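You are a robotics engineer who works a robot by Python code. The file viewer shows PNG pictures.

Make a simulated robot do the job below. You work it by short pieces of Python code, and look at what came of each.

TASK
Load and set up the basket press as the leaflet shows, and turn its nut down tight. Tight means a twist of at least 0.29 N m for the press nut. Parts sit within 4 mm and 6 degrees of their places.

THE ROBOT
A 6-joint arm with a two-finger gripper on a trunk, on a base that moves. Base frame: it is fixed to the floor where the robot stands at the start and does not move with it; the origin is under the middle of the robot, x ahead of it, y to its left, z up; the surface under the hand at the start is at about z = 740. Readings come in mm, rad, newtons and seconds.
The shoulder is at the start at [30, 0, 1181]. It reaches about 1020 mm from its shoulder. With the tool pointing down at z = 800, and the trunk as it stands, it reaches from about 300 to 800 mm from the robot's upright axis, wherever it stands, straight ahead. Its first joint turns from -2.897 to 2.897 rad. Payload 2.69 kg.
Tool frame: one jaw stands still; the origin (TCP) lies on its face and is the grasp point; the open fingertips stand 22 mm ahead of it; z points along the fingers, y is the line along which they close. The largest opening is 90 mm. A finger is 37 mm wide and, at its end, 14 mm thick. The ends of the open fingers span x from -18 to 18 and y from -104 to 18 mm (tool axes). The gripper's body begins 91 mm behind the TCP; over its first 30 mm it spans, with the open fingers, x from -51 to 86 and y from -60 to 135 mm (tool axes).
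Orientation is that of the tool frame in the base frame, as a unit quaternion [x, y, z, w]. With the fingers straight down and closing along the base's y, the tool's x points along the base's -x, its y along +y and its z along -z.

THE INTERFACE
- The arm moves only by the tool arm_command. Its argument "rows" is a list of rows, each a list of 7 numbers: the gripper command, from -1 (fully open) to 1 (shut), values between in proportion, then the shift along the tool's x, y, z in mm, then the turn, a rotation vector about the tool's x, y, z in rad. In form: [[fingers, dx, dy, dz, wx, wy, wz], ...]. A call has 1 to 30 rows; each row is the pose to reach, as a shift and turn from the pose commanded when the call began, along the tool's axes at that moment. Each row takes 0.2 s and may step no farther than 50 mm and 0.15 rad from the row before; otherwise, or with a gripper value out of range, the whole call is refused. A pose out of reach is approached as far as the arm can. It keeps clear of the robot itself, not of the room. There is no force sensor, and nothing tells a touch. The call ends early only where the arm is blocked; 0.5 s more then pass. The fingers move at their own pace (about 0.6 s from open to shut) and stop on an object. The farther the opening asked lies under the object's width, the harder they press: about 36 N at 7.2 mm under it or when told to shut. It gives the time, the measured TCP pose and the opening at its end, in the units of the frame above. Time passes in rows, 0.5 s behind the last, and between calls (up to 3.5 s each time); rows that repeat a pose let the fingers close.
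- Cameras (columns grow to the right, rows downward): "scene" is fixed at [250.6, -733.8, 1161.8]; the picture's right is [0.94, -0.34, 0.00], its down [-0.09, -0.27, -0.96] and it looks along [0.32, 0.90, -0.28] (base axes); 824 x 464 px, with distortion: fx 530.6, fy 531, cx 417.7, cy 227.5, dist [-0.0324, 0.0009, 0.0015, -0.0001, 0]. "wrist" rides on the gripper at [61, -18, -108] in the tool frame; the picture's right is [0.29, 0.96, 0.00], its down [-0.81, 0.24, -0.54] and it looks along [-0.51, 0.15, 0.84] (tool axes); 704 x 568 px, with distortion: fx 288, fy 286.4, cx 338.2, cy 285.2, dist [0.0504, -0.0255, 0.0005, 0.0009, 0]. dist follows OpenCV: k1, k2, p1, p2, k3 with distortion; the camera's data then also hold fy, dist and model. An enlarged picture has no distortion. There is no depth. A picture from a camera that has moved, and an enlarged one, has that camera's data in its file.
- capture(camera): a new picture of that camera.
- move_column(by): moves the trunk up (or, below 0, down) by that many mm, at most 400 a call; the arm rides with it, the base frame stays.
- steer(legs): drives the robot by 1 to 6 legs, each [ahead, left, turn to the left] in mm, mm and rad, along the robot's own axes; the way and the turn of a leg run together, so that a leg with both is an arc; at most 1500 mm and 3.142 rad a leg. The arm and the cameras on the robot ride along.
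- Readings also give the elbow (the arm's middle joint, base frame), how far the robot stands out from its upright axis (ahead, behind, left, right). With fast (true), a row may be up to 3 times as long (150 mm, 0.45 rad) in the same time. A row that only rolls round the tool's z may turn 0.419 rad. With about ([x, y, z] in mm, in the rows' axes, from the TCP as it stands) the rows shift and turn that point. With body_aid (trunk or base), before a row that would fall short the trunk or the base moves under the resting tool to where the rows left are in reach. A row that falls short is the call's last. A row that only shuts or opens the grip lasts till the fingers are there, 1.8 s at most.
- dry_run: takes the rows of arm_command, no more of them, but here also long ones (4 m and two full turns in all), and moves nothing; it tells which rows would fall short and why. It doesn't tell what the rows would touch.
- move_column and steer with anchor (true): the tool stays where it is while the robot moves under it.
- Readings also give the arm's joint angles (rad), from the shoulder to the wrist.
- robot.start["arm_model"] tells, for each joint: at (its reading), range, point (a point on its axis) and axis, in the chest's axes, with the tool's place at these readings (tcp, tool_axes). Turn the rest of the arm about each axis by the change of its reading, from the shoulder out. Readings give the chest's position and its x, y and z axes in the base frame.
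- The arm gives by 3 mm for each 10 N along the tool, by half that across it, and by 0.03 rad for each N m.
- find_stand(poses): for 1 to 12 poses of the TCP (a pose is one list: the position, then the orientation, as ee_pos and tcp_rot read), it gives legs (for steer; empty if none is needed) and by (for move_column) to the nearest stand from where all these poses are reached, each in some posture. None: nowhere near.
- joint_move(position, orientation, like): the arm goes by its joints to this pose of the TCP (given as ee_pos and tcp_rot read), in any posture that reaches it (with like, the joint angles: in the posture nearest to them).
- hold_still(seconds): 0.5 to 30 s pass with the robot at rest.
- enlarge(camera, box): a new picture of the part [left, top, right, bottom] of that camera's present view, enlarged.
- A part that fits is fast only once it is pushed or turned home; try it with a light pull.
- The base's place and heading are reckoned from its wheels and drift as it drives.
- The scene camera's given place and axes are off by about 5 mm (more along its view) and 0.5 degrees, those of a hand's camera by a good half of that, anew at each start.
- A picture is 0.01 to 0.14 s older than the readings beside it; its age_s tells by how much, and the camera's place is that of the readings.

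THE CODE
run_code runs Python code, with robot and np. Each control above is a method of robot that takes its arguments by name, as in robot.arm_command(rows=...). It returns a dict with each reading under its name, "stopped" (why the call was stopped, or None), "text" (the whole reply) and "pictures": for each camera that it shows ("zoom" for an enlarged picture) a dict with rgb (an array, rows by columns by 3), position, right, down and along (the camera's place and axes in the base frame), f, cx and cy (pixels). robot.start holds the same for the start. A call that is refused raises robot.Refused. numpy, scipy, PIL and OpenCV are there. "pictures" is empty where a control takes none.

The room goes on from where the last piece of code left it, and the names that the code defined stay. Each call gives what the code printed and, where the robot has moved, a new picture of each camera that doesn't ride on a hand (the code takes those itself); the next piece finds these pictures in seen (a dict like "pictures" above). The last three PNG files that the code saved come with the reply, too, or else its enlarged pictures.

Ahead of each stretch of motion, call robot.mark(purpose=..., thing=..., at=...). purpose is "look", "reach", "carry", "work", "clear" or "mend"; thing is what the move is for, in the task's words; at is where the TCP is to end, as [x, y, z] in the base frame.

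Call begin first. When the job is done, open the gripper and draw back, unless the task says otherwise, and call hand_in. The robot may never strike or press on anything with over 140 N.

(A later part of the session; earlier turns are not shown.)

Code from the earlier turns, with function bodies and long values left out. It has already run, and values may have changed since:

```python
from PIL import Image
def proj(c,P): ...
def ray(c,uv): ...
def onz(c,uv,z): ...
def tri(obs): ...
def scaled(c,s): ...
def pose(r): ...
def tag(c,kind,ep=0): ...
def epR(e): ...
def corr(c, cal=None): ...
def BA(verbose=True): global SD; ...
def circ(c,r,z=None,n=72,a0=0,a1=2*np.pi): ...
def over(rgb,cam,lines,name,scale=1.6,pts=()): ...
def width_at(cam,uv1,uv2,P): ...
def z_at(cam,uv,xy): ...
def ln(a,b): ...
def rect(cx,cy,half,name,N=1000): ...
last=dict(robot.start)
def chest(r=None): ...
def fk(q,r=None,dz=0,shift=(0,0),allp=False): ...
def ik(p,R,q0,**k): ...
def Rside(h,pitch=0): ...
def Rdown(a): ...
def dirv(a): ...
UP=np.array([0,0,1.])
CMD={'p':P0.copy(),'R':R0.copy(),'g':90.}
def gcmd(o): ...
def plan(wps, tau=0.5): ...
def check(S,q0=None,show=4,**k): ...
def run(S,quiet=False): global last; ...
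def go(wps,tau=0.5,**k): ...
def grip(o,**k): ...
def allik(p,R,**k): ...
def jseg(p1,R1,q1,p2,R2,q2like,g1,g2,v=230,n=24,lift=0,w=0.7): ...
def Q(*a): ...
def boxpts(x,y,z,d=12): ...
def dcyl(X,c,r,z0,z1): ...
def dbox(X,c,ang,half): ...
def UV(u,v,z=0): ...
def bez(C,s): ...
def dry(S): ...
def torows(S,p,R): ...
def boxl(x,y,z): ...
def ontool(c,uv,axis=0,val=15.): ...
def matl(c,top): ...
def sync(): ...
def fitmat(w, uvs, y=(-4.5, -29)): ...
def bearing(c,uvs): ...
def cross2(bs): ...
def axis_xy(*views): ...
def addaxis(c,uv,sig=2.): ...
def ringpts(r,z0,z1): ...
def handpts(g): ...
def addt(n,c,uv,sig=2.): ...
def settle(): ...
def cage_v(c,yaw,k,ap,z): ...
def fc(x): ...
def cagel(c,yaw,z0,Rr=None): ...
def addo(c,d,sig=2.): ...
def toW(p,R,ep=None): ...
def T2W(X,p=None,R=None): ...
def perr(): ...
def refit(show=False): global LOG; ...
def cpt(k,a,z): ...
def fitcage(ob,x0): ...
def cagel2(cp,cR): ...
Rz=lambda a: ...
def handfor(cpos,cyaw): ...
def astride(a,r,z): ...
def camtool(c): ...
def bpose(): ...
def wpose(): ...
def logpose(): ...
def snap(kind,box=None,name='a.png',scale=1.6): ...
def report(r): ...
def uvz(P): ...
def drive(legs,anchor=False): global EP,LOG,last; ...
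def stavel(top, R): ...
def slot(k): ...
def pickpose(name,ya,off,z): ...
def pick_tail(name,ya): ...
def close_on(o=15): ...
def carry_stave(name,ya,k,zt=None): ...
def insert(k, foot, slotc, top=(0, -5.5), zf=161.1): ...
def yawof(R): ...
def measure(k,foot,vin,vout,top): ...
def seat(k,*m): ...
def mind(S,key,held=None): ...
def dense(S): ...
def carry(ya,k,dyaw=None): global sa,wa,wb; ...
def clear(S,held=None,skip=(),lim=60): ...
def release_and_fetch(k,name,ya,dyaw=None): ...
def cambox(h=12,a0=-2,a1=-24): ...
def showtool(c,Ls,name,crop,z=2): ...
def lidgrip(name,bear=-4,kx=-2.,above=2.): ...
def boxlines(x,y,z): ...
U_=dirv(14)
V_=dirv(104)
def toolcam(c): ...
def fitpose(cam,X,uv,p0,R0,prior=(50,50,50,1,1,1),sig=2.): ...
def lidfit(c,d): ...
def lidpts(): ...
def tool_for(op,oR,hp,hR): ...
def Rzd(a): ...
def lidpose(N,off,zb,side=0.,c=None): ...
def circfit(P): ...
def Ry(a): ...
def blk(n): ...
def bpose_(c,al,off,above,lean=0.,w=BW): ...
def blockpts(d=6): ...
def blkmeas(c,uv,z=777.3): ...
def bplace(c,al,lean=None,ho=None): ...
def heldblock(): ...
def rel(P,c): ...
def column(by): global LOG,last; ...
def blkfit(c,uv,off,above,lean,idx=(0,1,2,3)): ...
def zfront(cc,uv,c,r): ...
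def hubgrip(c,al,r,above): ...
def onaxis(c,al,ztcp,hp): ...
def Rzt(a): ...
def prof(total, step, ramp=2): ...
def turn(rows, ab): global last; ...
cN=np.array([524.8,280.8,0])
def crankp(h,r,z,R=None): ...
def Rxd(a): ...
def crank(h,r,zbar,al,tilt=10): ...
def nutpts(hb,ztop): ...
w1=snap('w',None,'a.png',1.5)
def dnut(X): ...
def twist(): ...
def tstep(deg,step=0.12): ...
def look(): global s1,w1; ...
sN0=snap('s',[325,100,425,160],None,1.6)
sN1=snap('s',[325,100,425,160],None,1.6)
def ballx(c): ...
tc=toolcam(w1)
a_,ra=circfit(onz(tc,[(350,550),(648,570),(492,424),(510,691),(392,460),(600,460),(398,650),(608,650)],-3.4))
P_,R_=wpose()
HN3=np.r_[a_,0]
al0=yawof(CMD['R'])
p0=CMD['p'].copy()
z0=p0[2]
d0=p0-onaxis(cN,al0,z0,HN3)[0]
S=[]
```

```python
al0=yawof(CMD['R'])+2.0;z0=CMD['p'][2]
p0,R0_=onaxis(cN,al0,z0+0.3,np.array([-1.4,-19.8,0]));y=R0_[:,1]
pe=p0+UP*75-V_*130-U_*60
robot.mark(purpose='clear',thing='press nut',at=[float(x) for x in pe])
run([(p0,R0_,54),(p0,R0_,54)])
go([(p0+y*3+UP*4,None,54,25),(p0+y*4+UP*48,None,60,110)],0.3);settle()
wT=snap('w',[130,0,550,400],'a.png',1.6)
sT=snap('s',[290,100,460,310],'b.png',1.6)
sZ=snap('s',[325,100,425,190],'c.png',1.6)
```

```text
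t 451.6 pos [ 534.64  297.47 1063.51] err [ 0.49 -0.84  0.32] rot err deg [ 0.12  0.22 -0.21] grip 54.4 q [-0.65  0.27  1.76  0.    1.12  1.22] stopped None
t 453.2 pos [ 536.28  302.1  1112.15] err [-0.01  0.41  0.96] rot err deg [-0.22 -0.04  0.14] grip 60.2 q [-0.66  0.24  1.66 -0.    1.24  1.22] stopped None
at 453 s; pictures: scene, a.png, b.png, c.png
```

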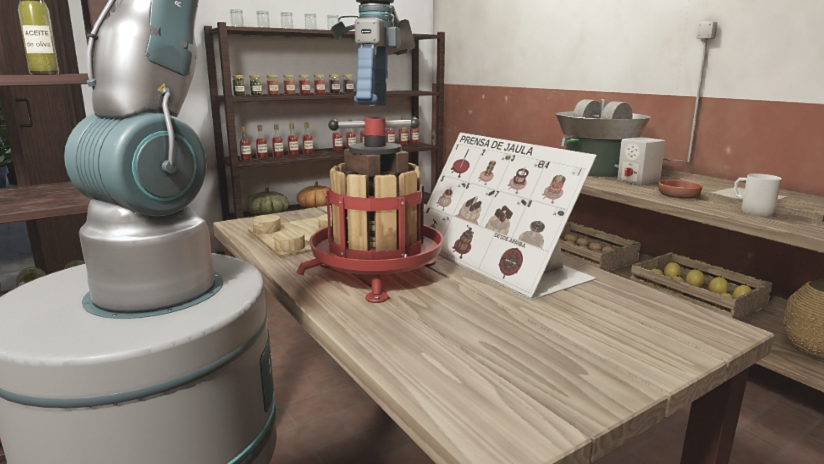

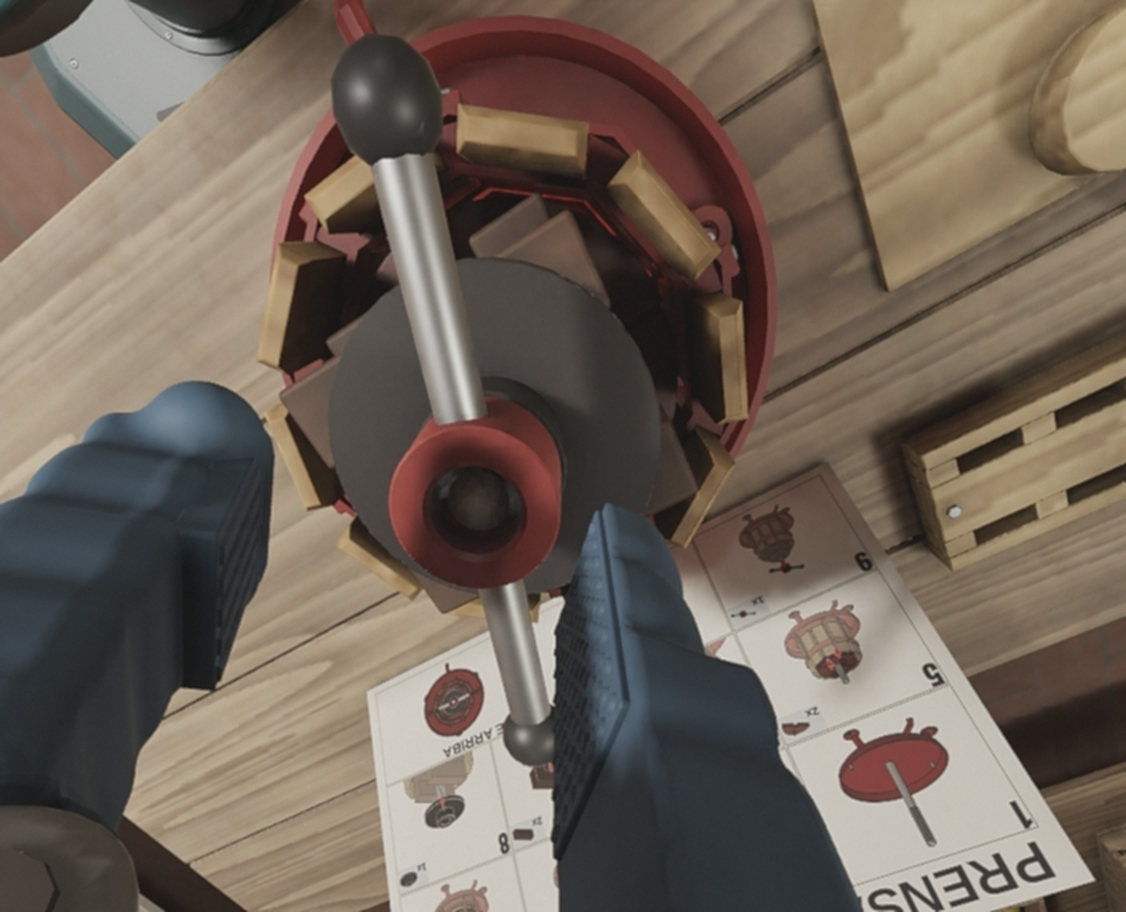

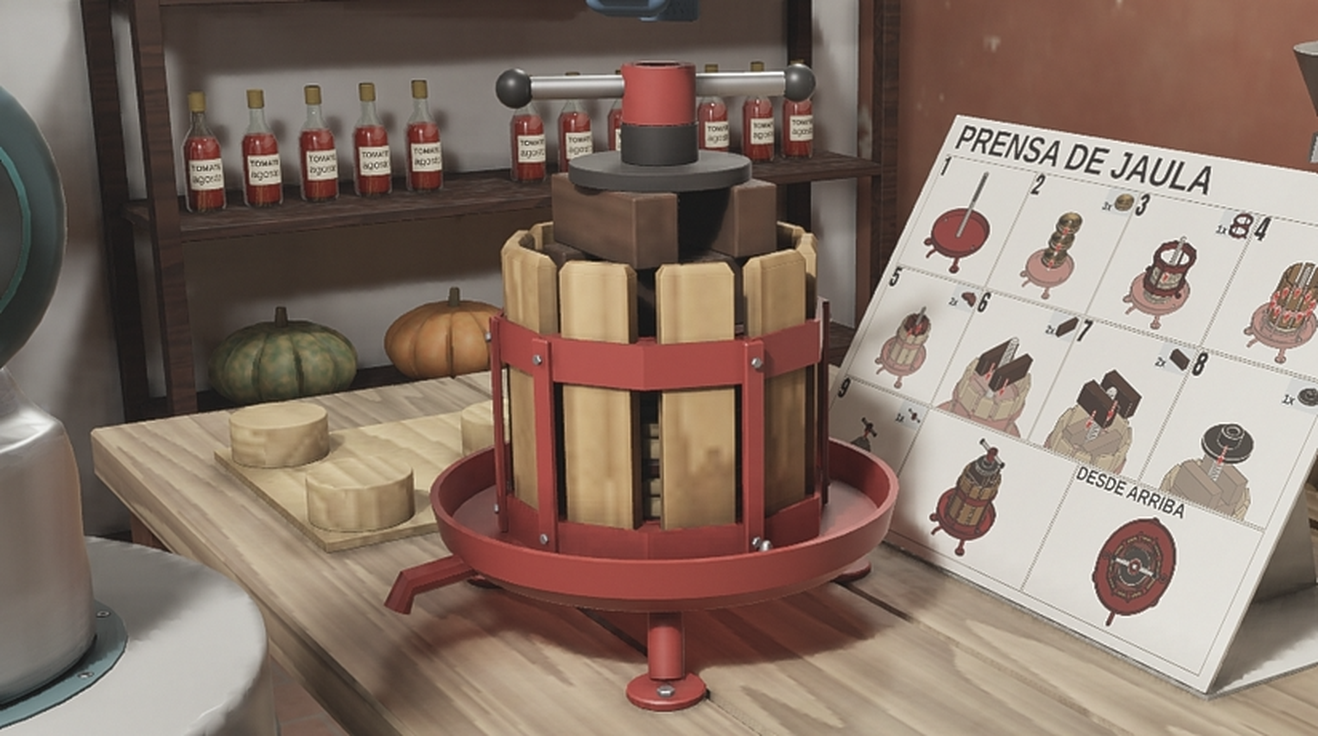

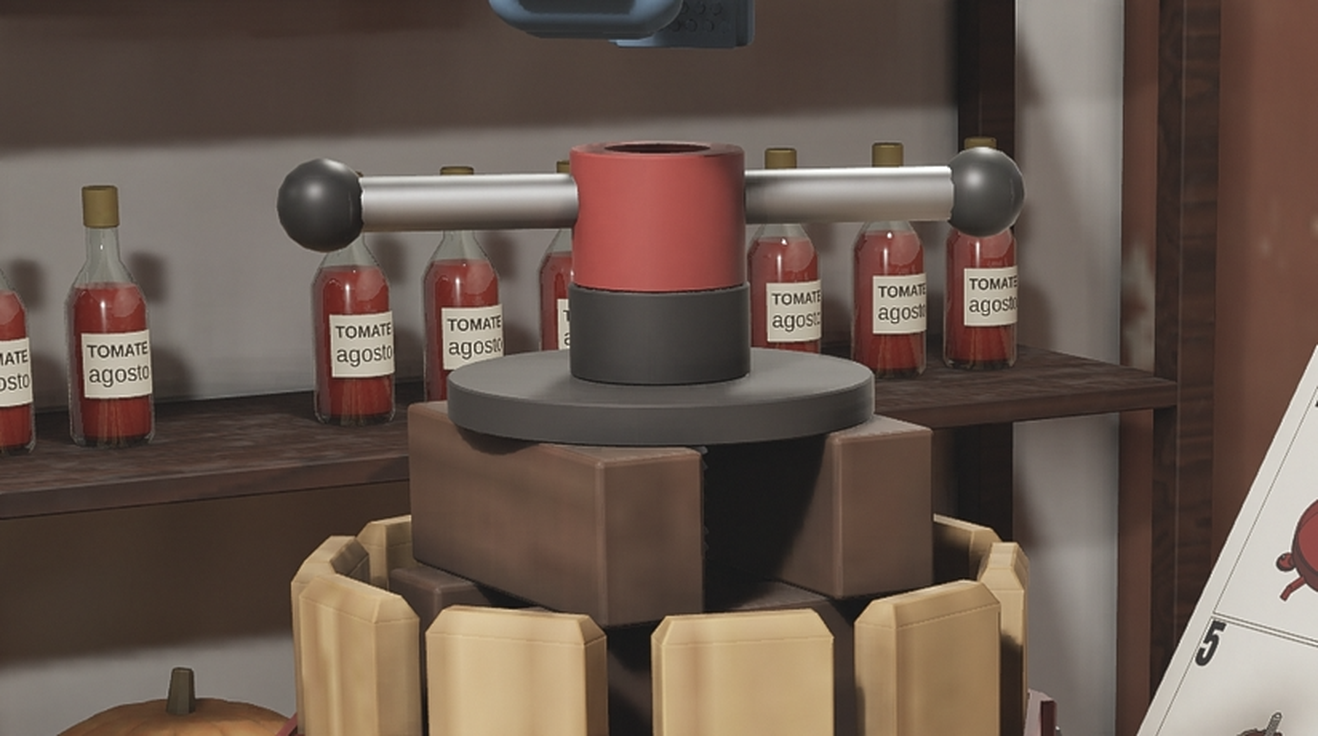

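```python
def barhead(c,uv):
    b=onz(corr(c),uv,1055);d=b[0]-b[1];return np.degrees(np.arctan2(d[1],d[0]))%360
print('bar before release',barhead(w1,[(364,0),(574,885)]),'after',barhead(wT,[(405,158),(530,720)]))
cc=corr(wT);c_,r_=circfit(onz(cc,[(389,500),(561,510),(472,424),(478,589),(412,445),(538,447),(415,565),(538,566)],1066));print(c_,r_)
print('upper',rel(onz(cc,[(570,208),(278,393),(697,487),(443,613)],1001.3),c_),'lower',rel(onz(cc,[(538,193),(468,241),(327,341)],962),c_))
print('plate',rel([circfit(onz(cc,[(329,420),(660,430),(490,258),(380,300),(610,305),(370,545)],1012))[0]],c_))
p0=CMD['p'].copy()
S=plan([(bez([p0,p0+UP*25-V_*50-U_*10,pe],s),None,60+30*s,170) for s in np.linspace(0,1,9)[1:]],0.5)
check(S,show=0);clear(S,lim=60)
run(S)
sT=snap('s',[200,60,620,330],'b.png',1.6)
wF=snap('w',None,'a.png',1.5)
```

```text
bar before release 172.30017293137155 after 173.2084403731928
[525.76 280.24] 21.553969991931112
upper [(-44.2, 51.8), (-46.8, -53.0), (46.8, 51.3), (45.2, -53.2)] lower [(-53.4, 45.3), (-53.4, 18.1), (-52.7, -43.3)]
plate [(1.4, -0.5)]
rows 8 worst 0.0 max joint step 0.05
{'spindle': (34.0, 0), 'plate': (57.3, 0)}
t 455.3 pos [ 506.47  158.1  1138.98] err [-0.92  0.45  0.79] rot err deg [0.3  0.06 0.23] grip 89.1 q [-0.42 -0.01  1.9   0.01  1.25  0.98] stopped None
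at 455 s; pictures: scene, b.png, a.png
```

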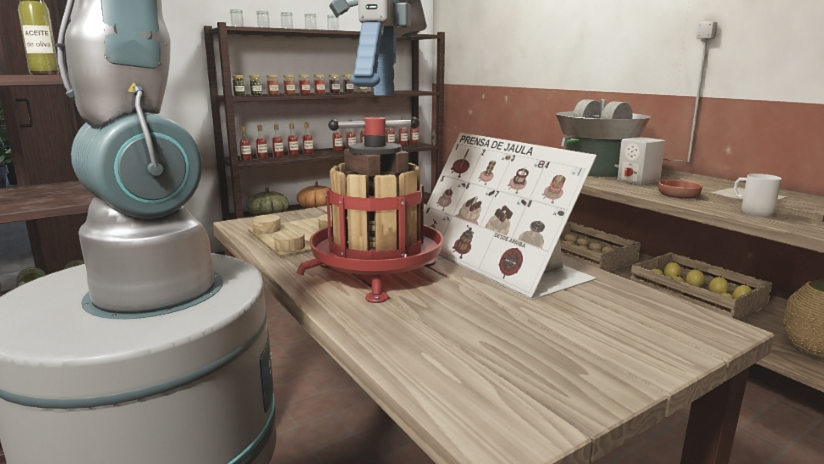

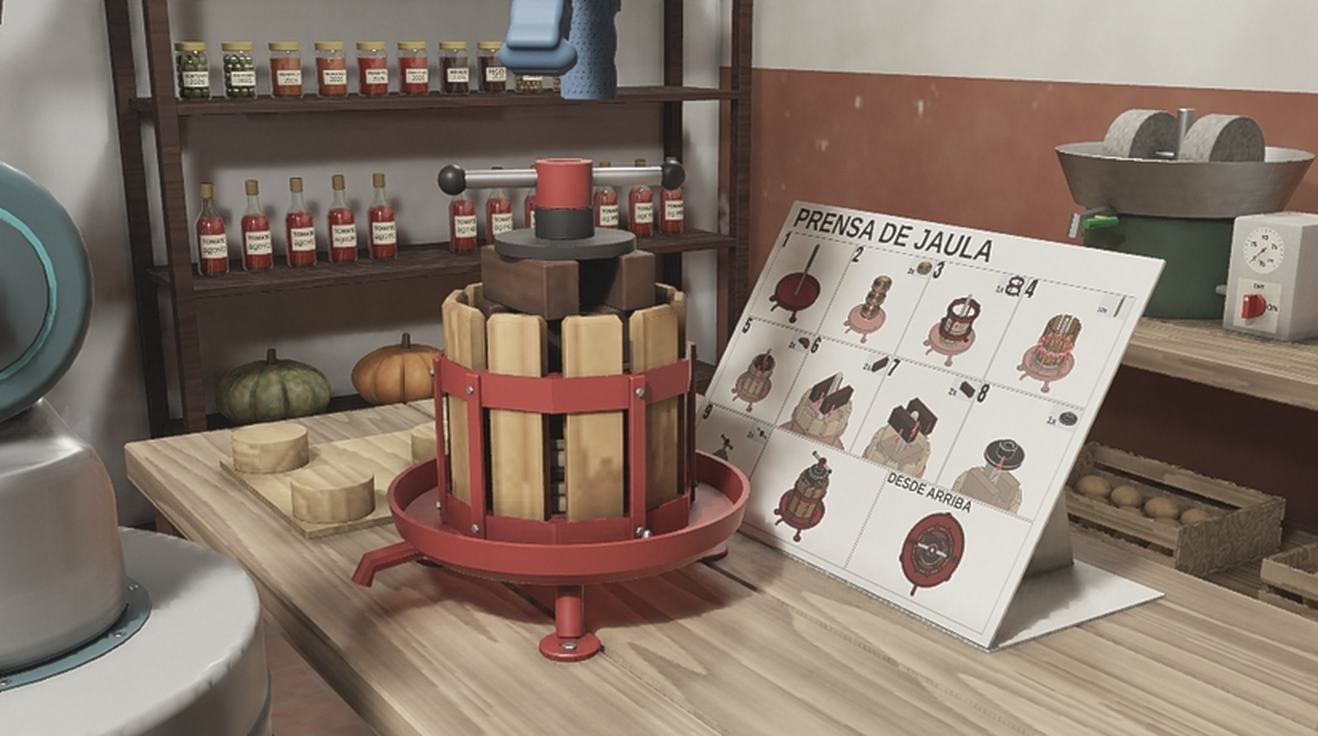

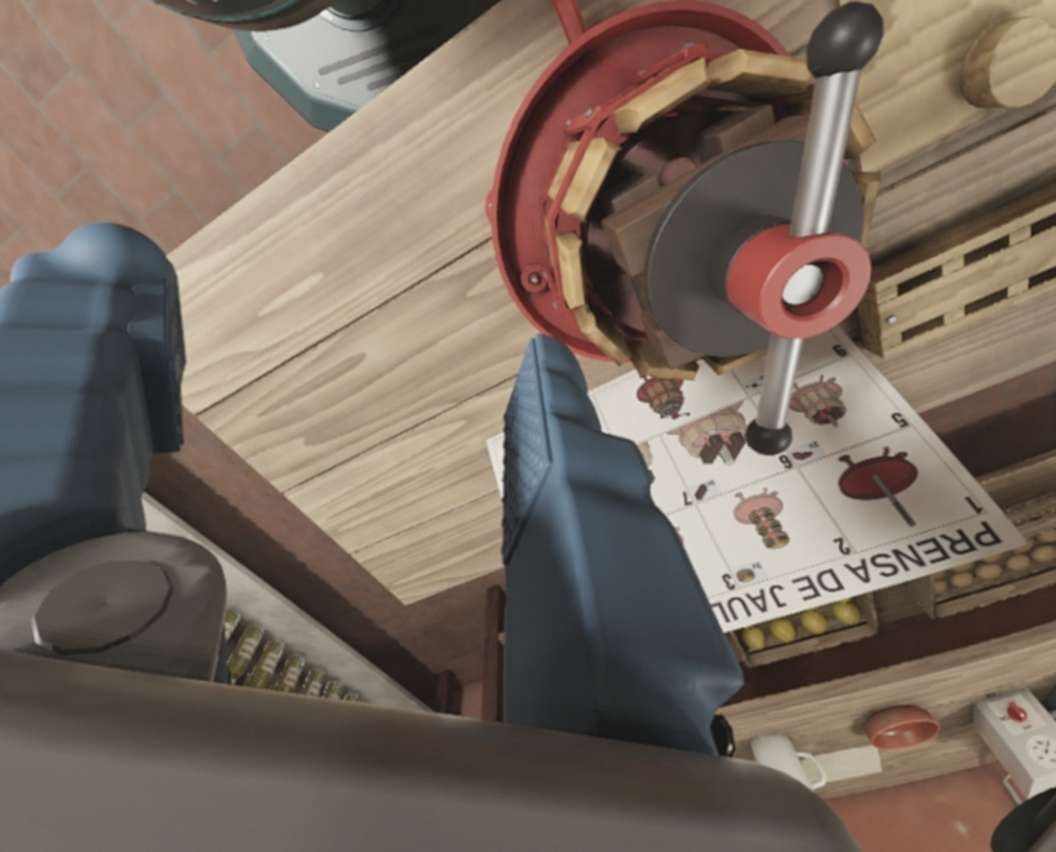

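Request:
hand_in()

```text
Handed in.
```

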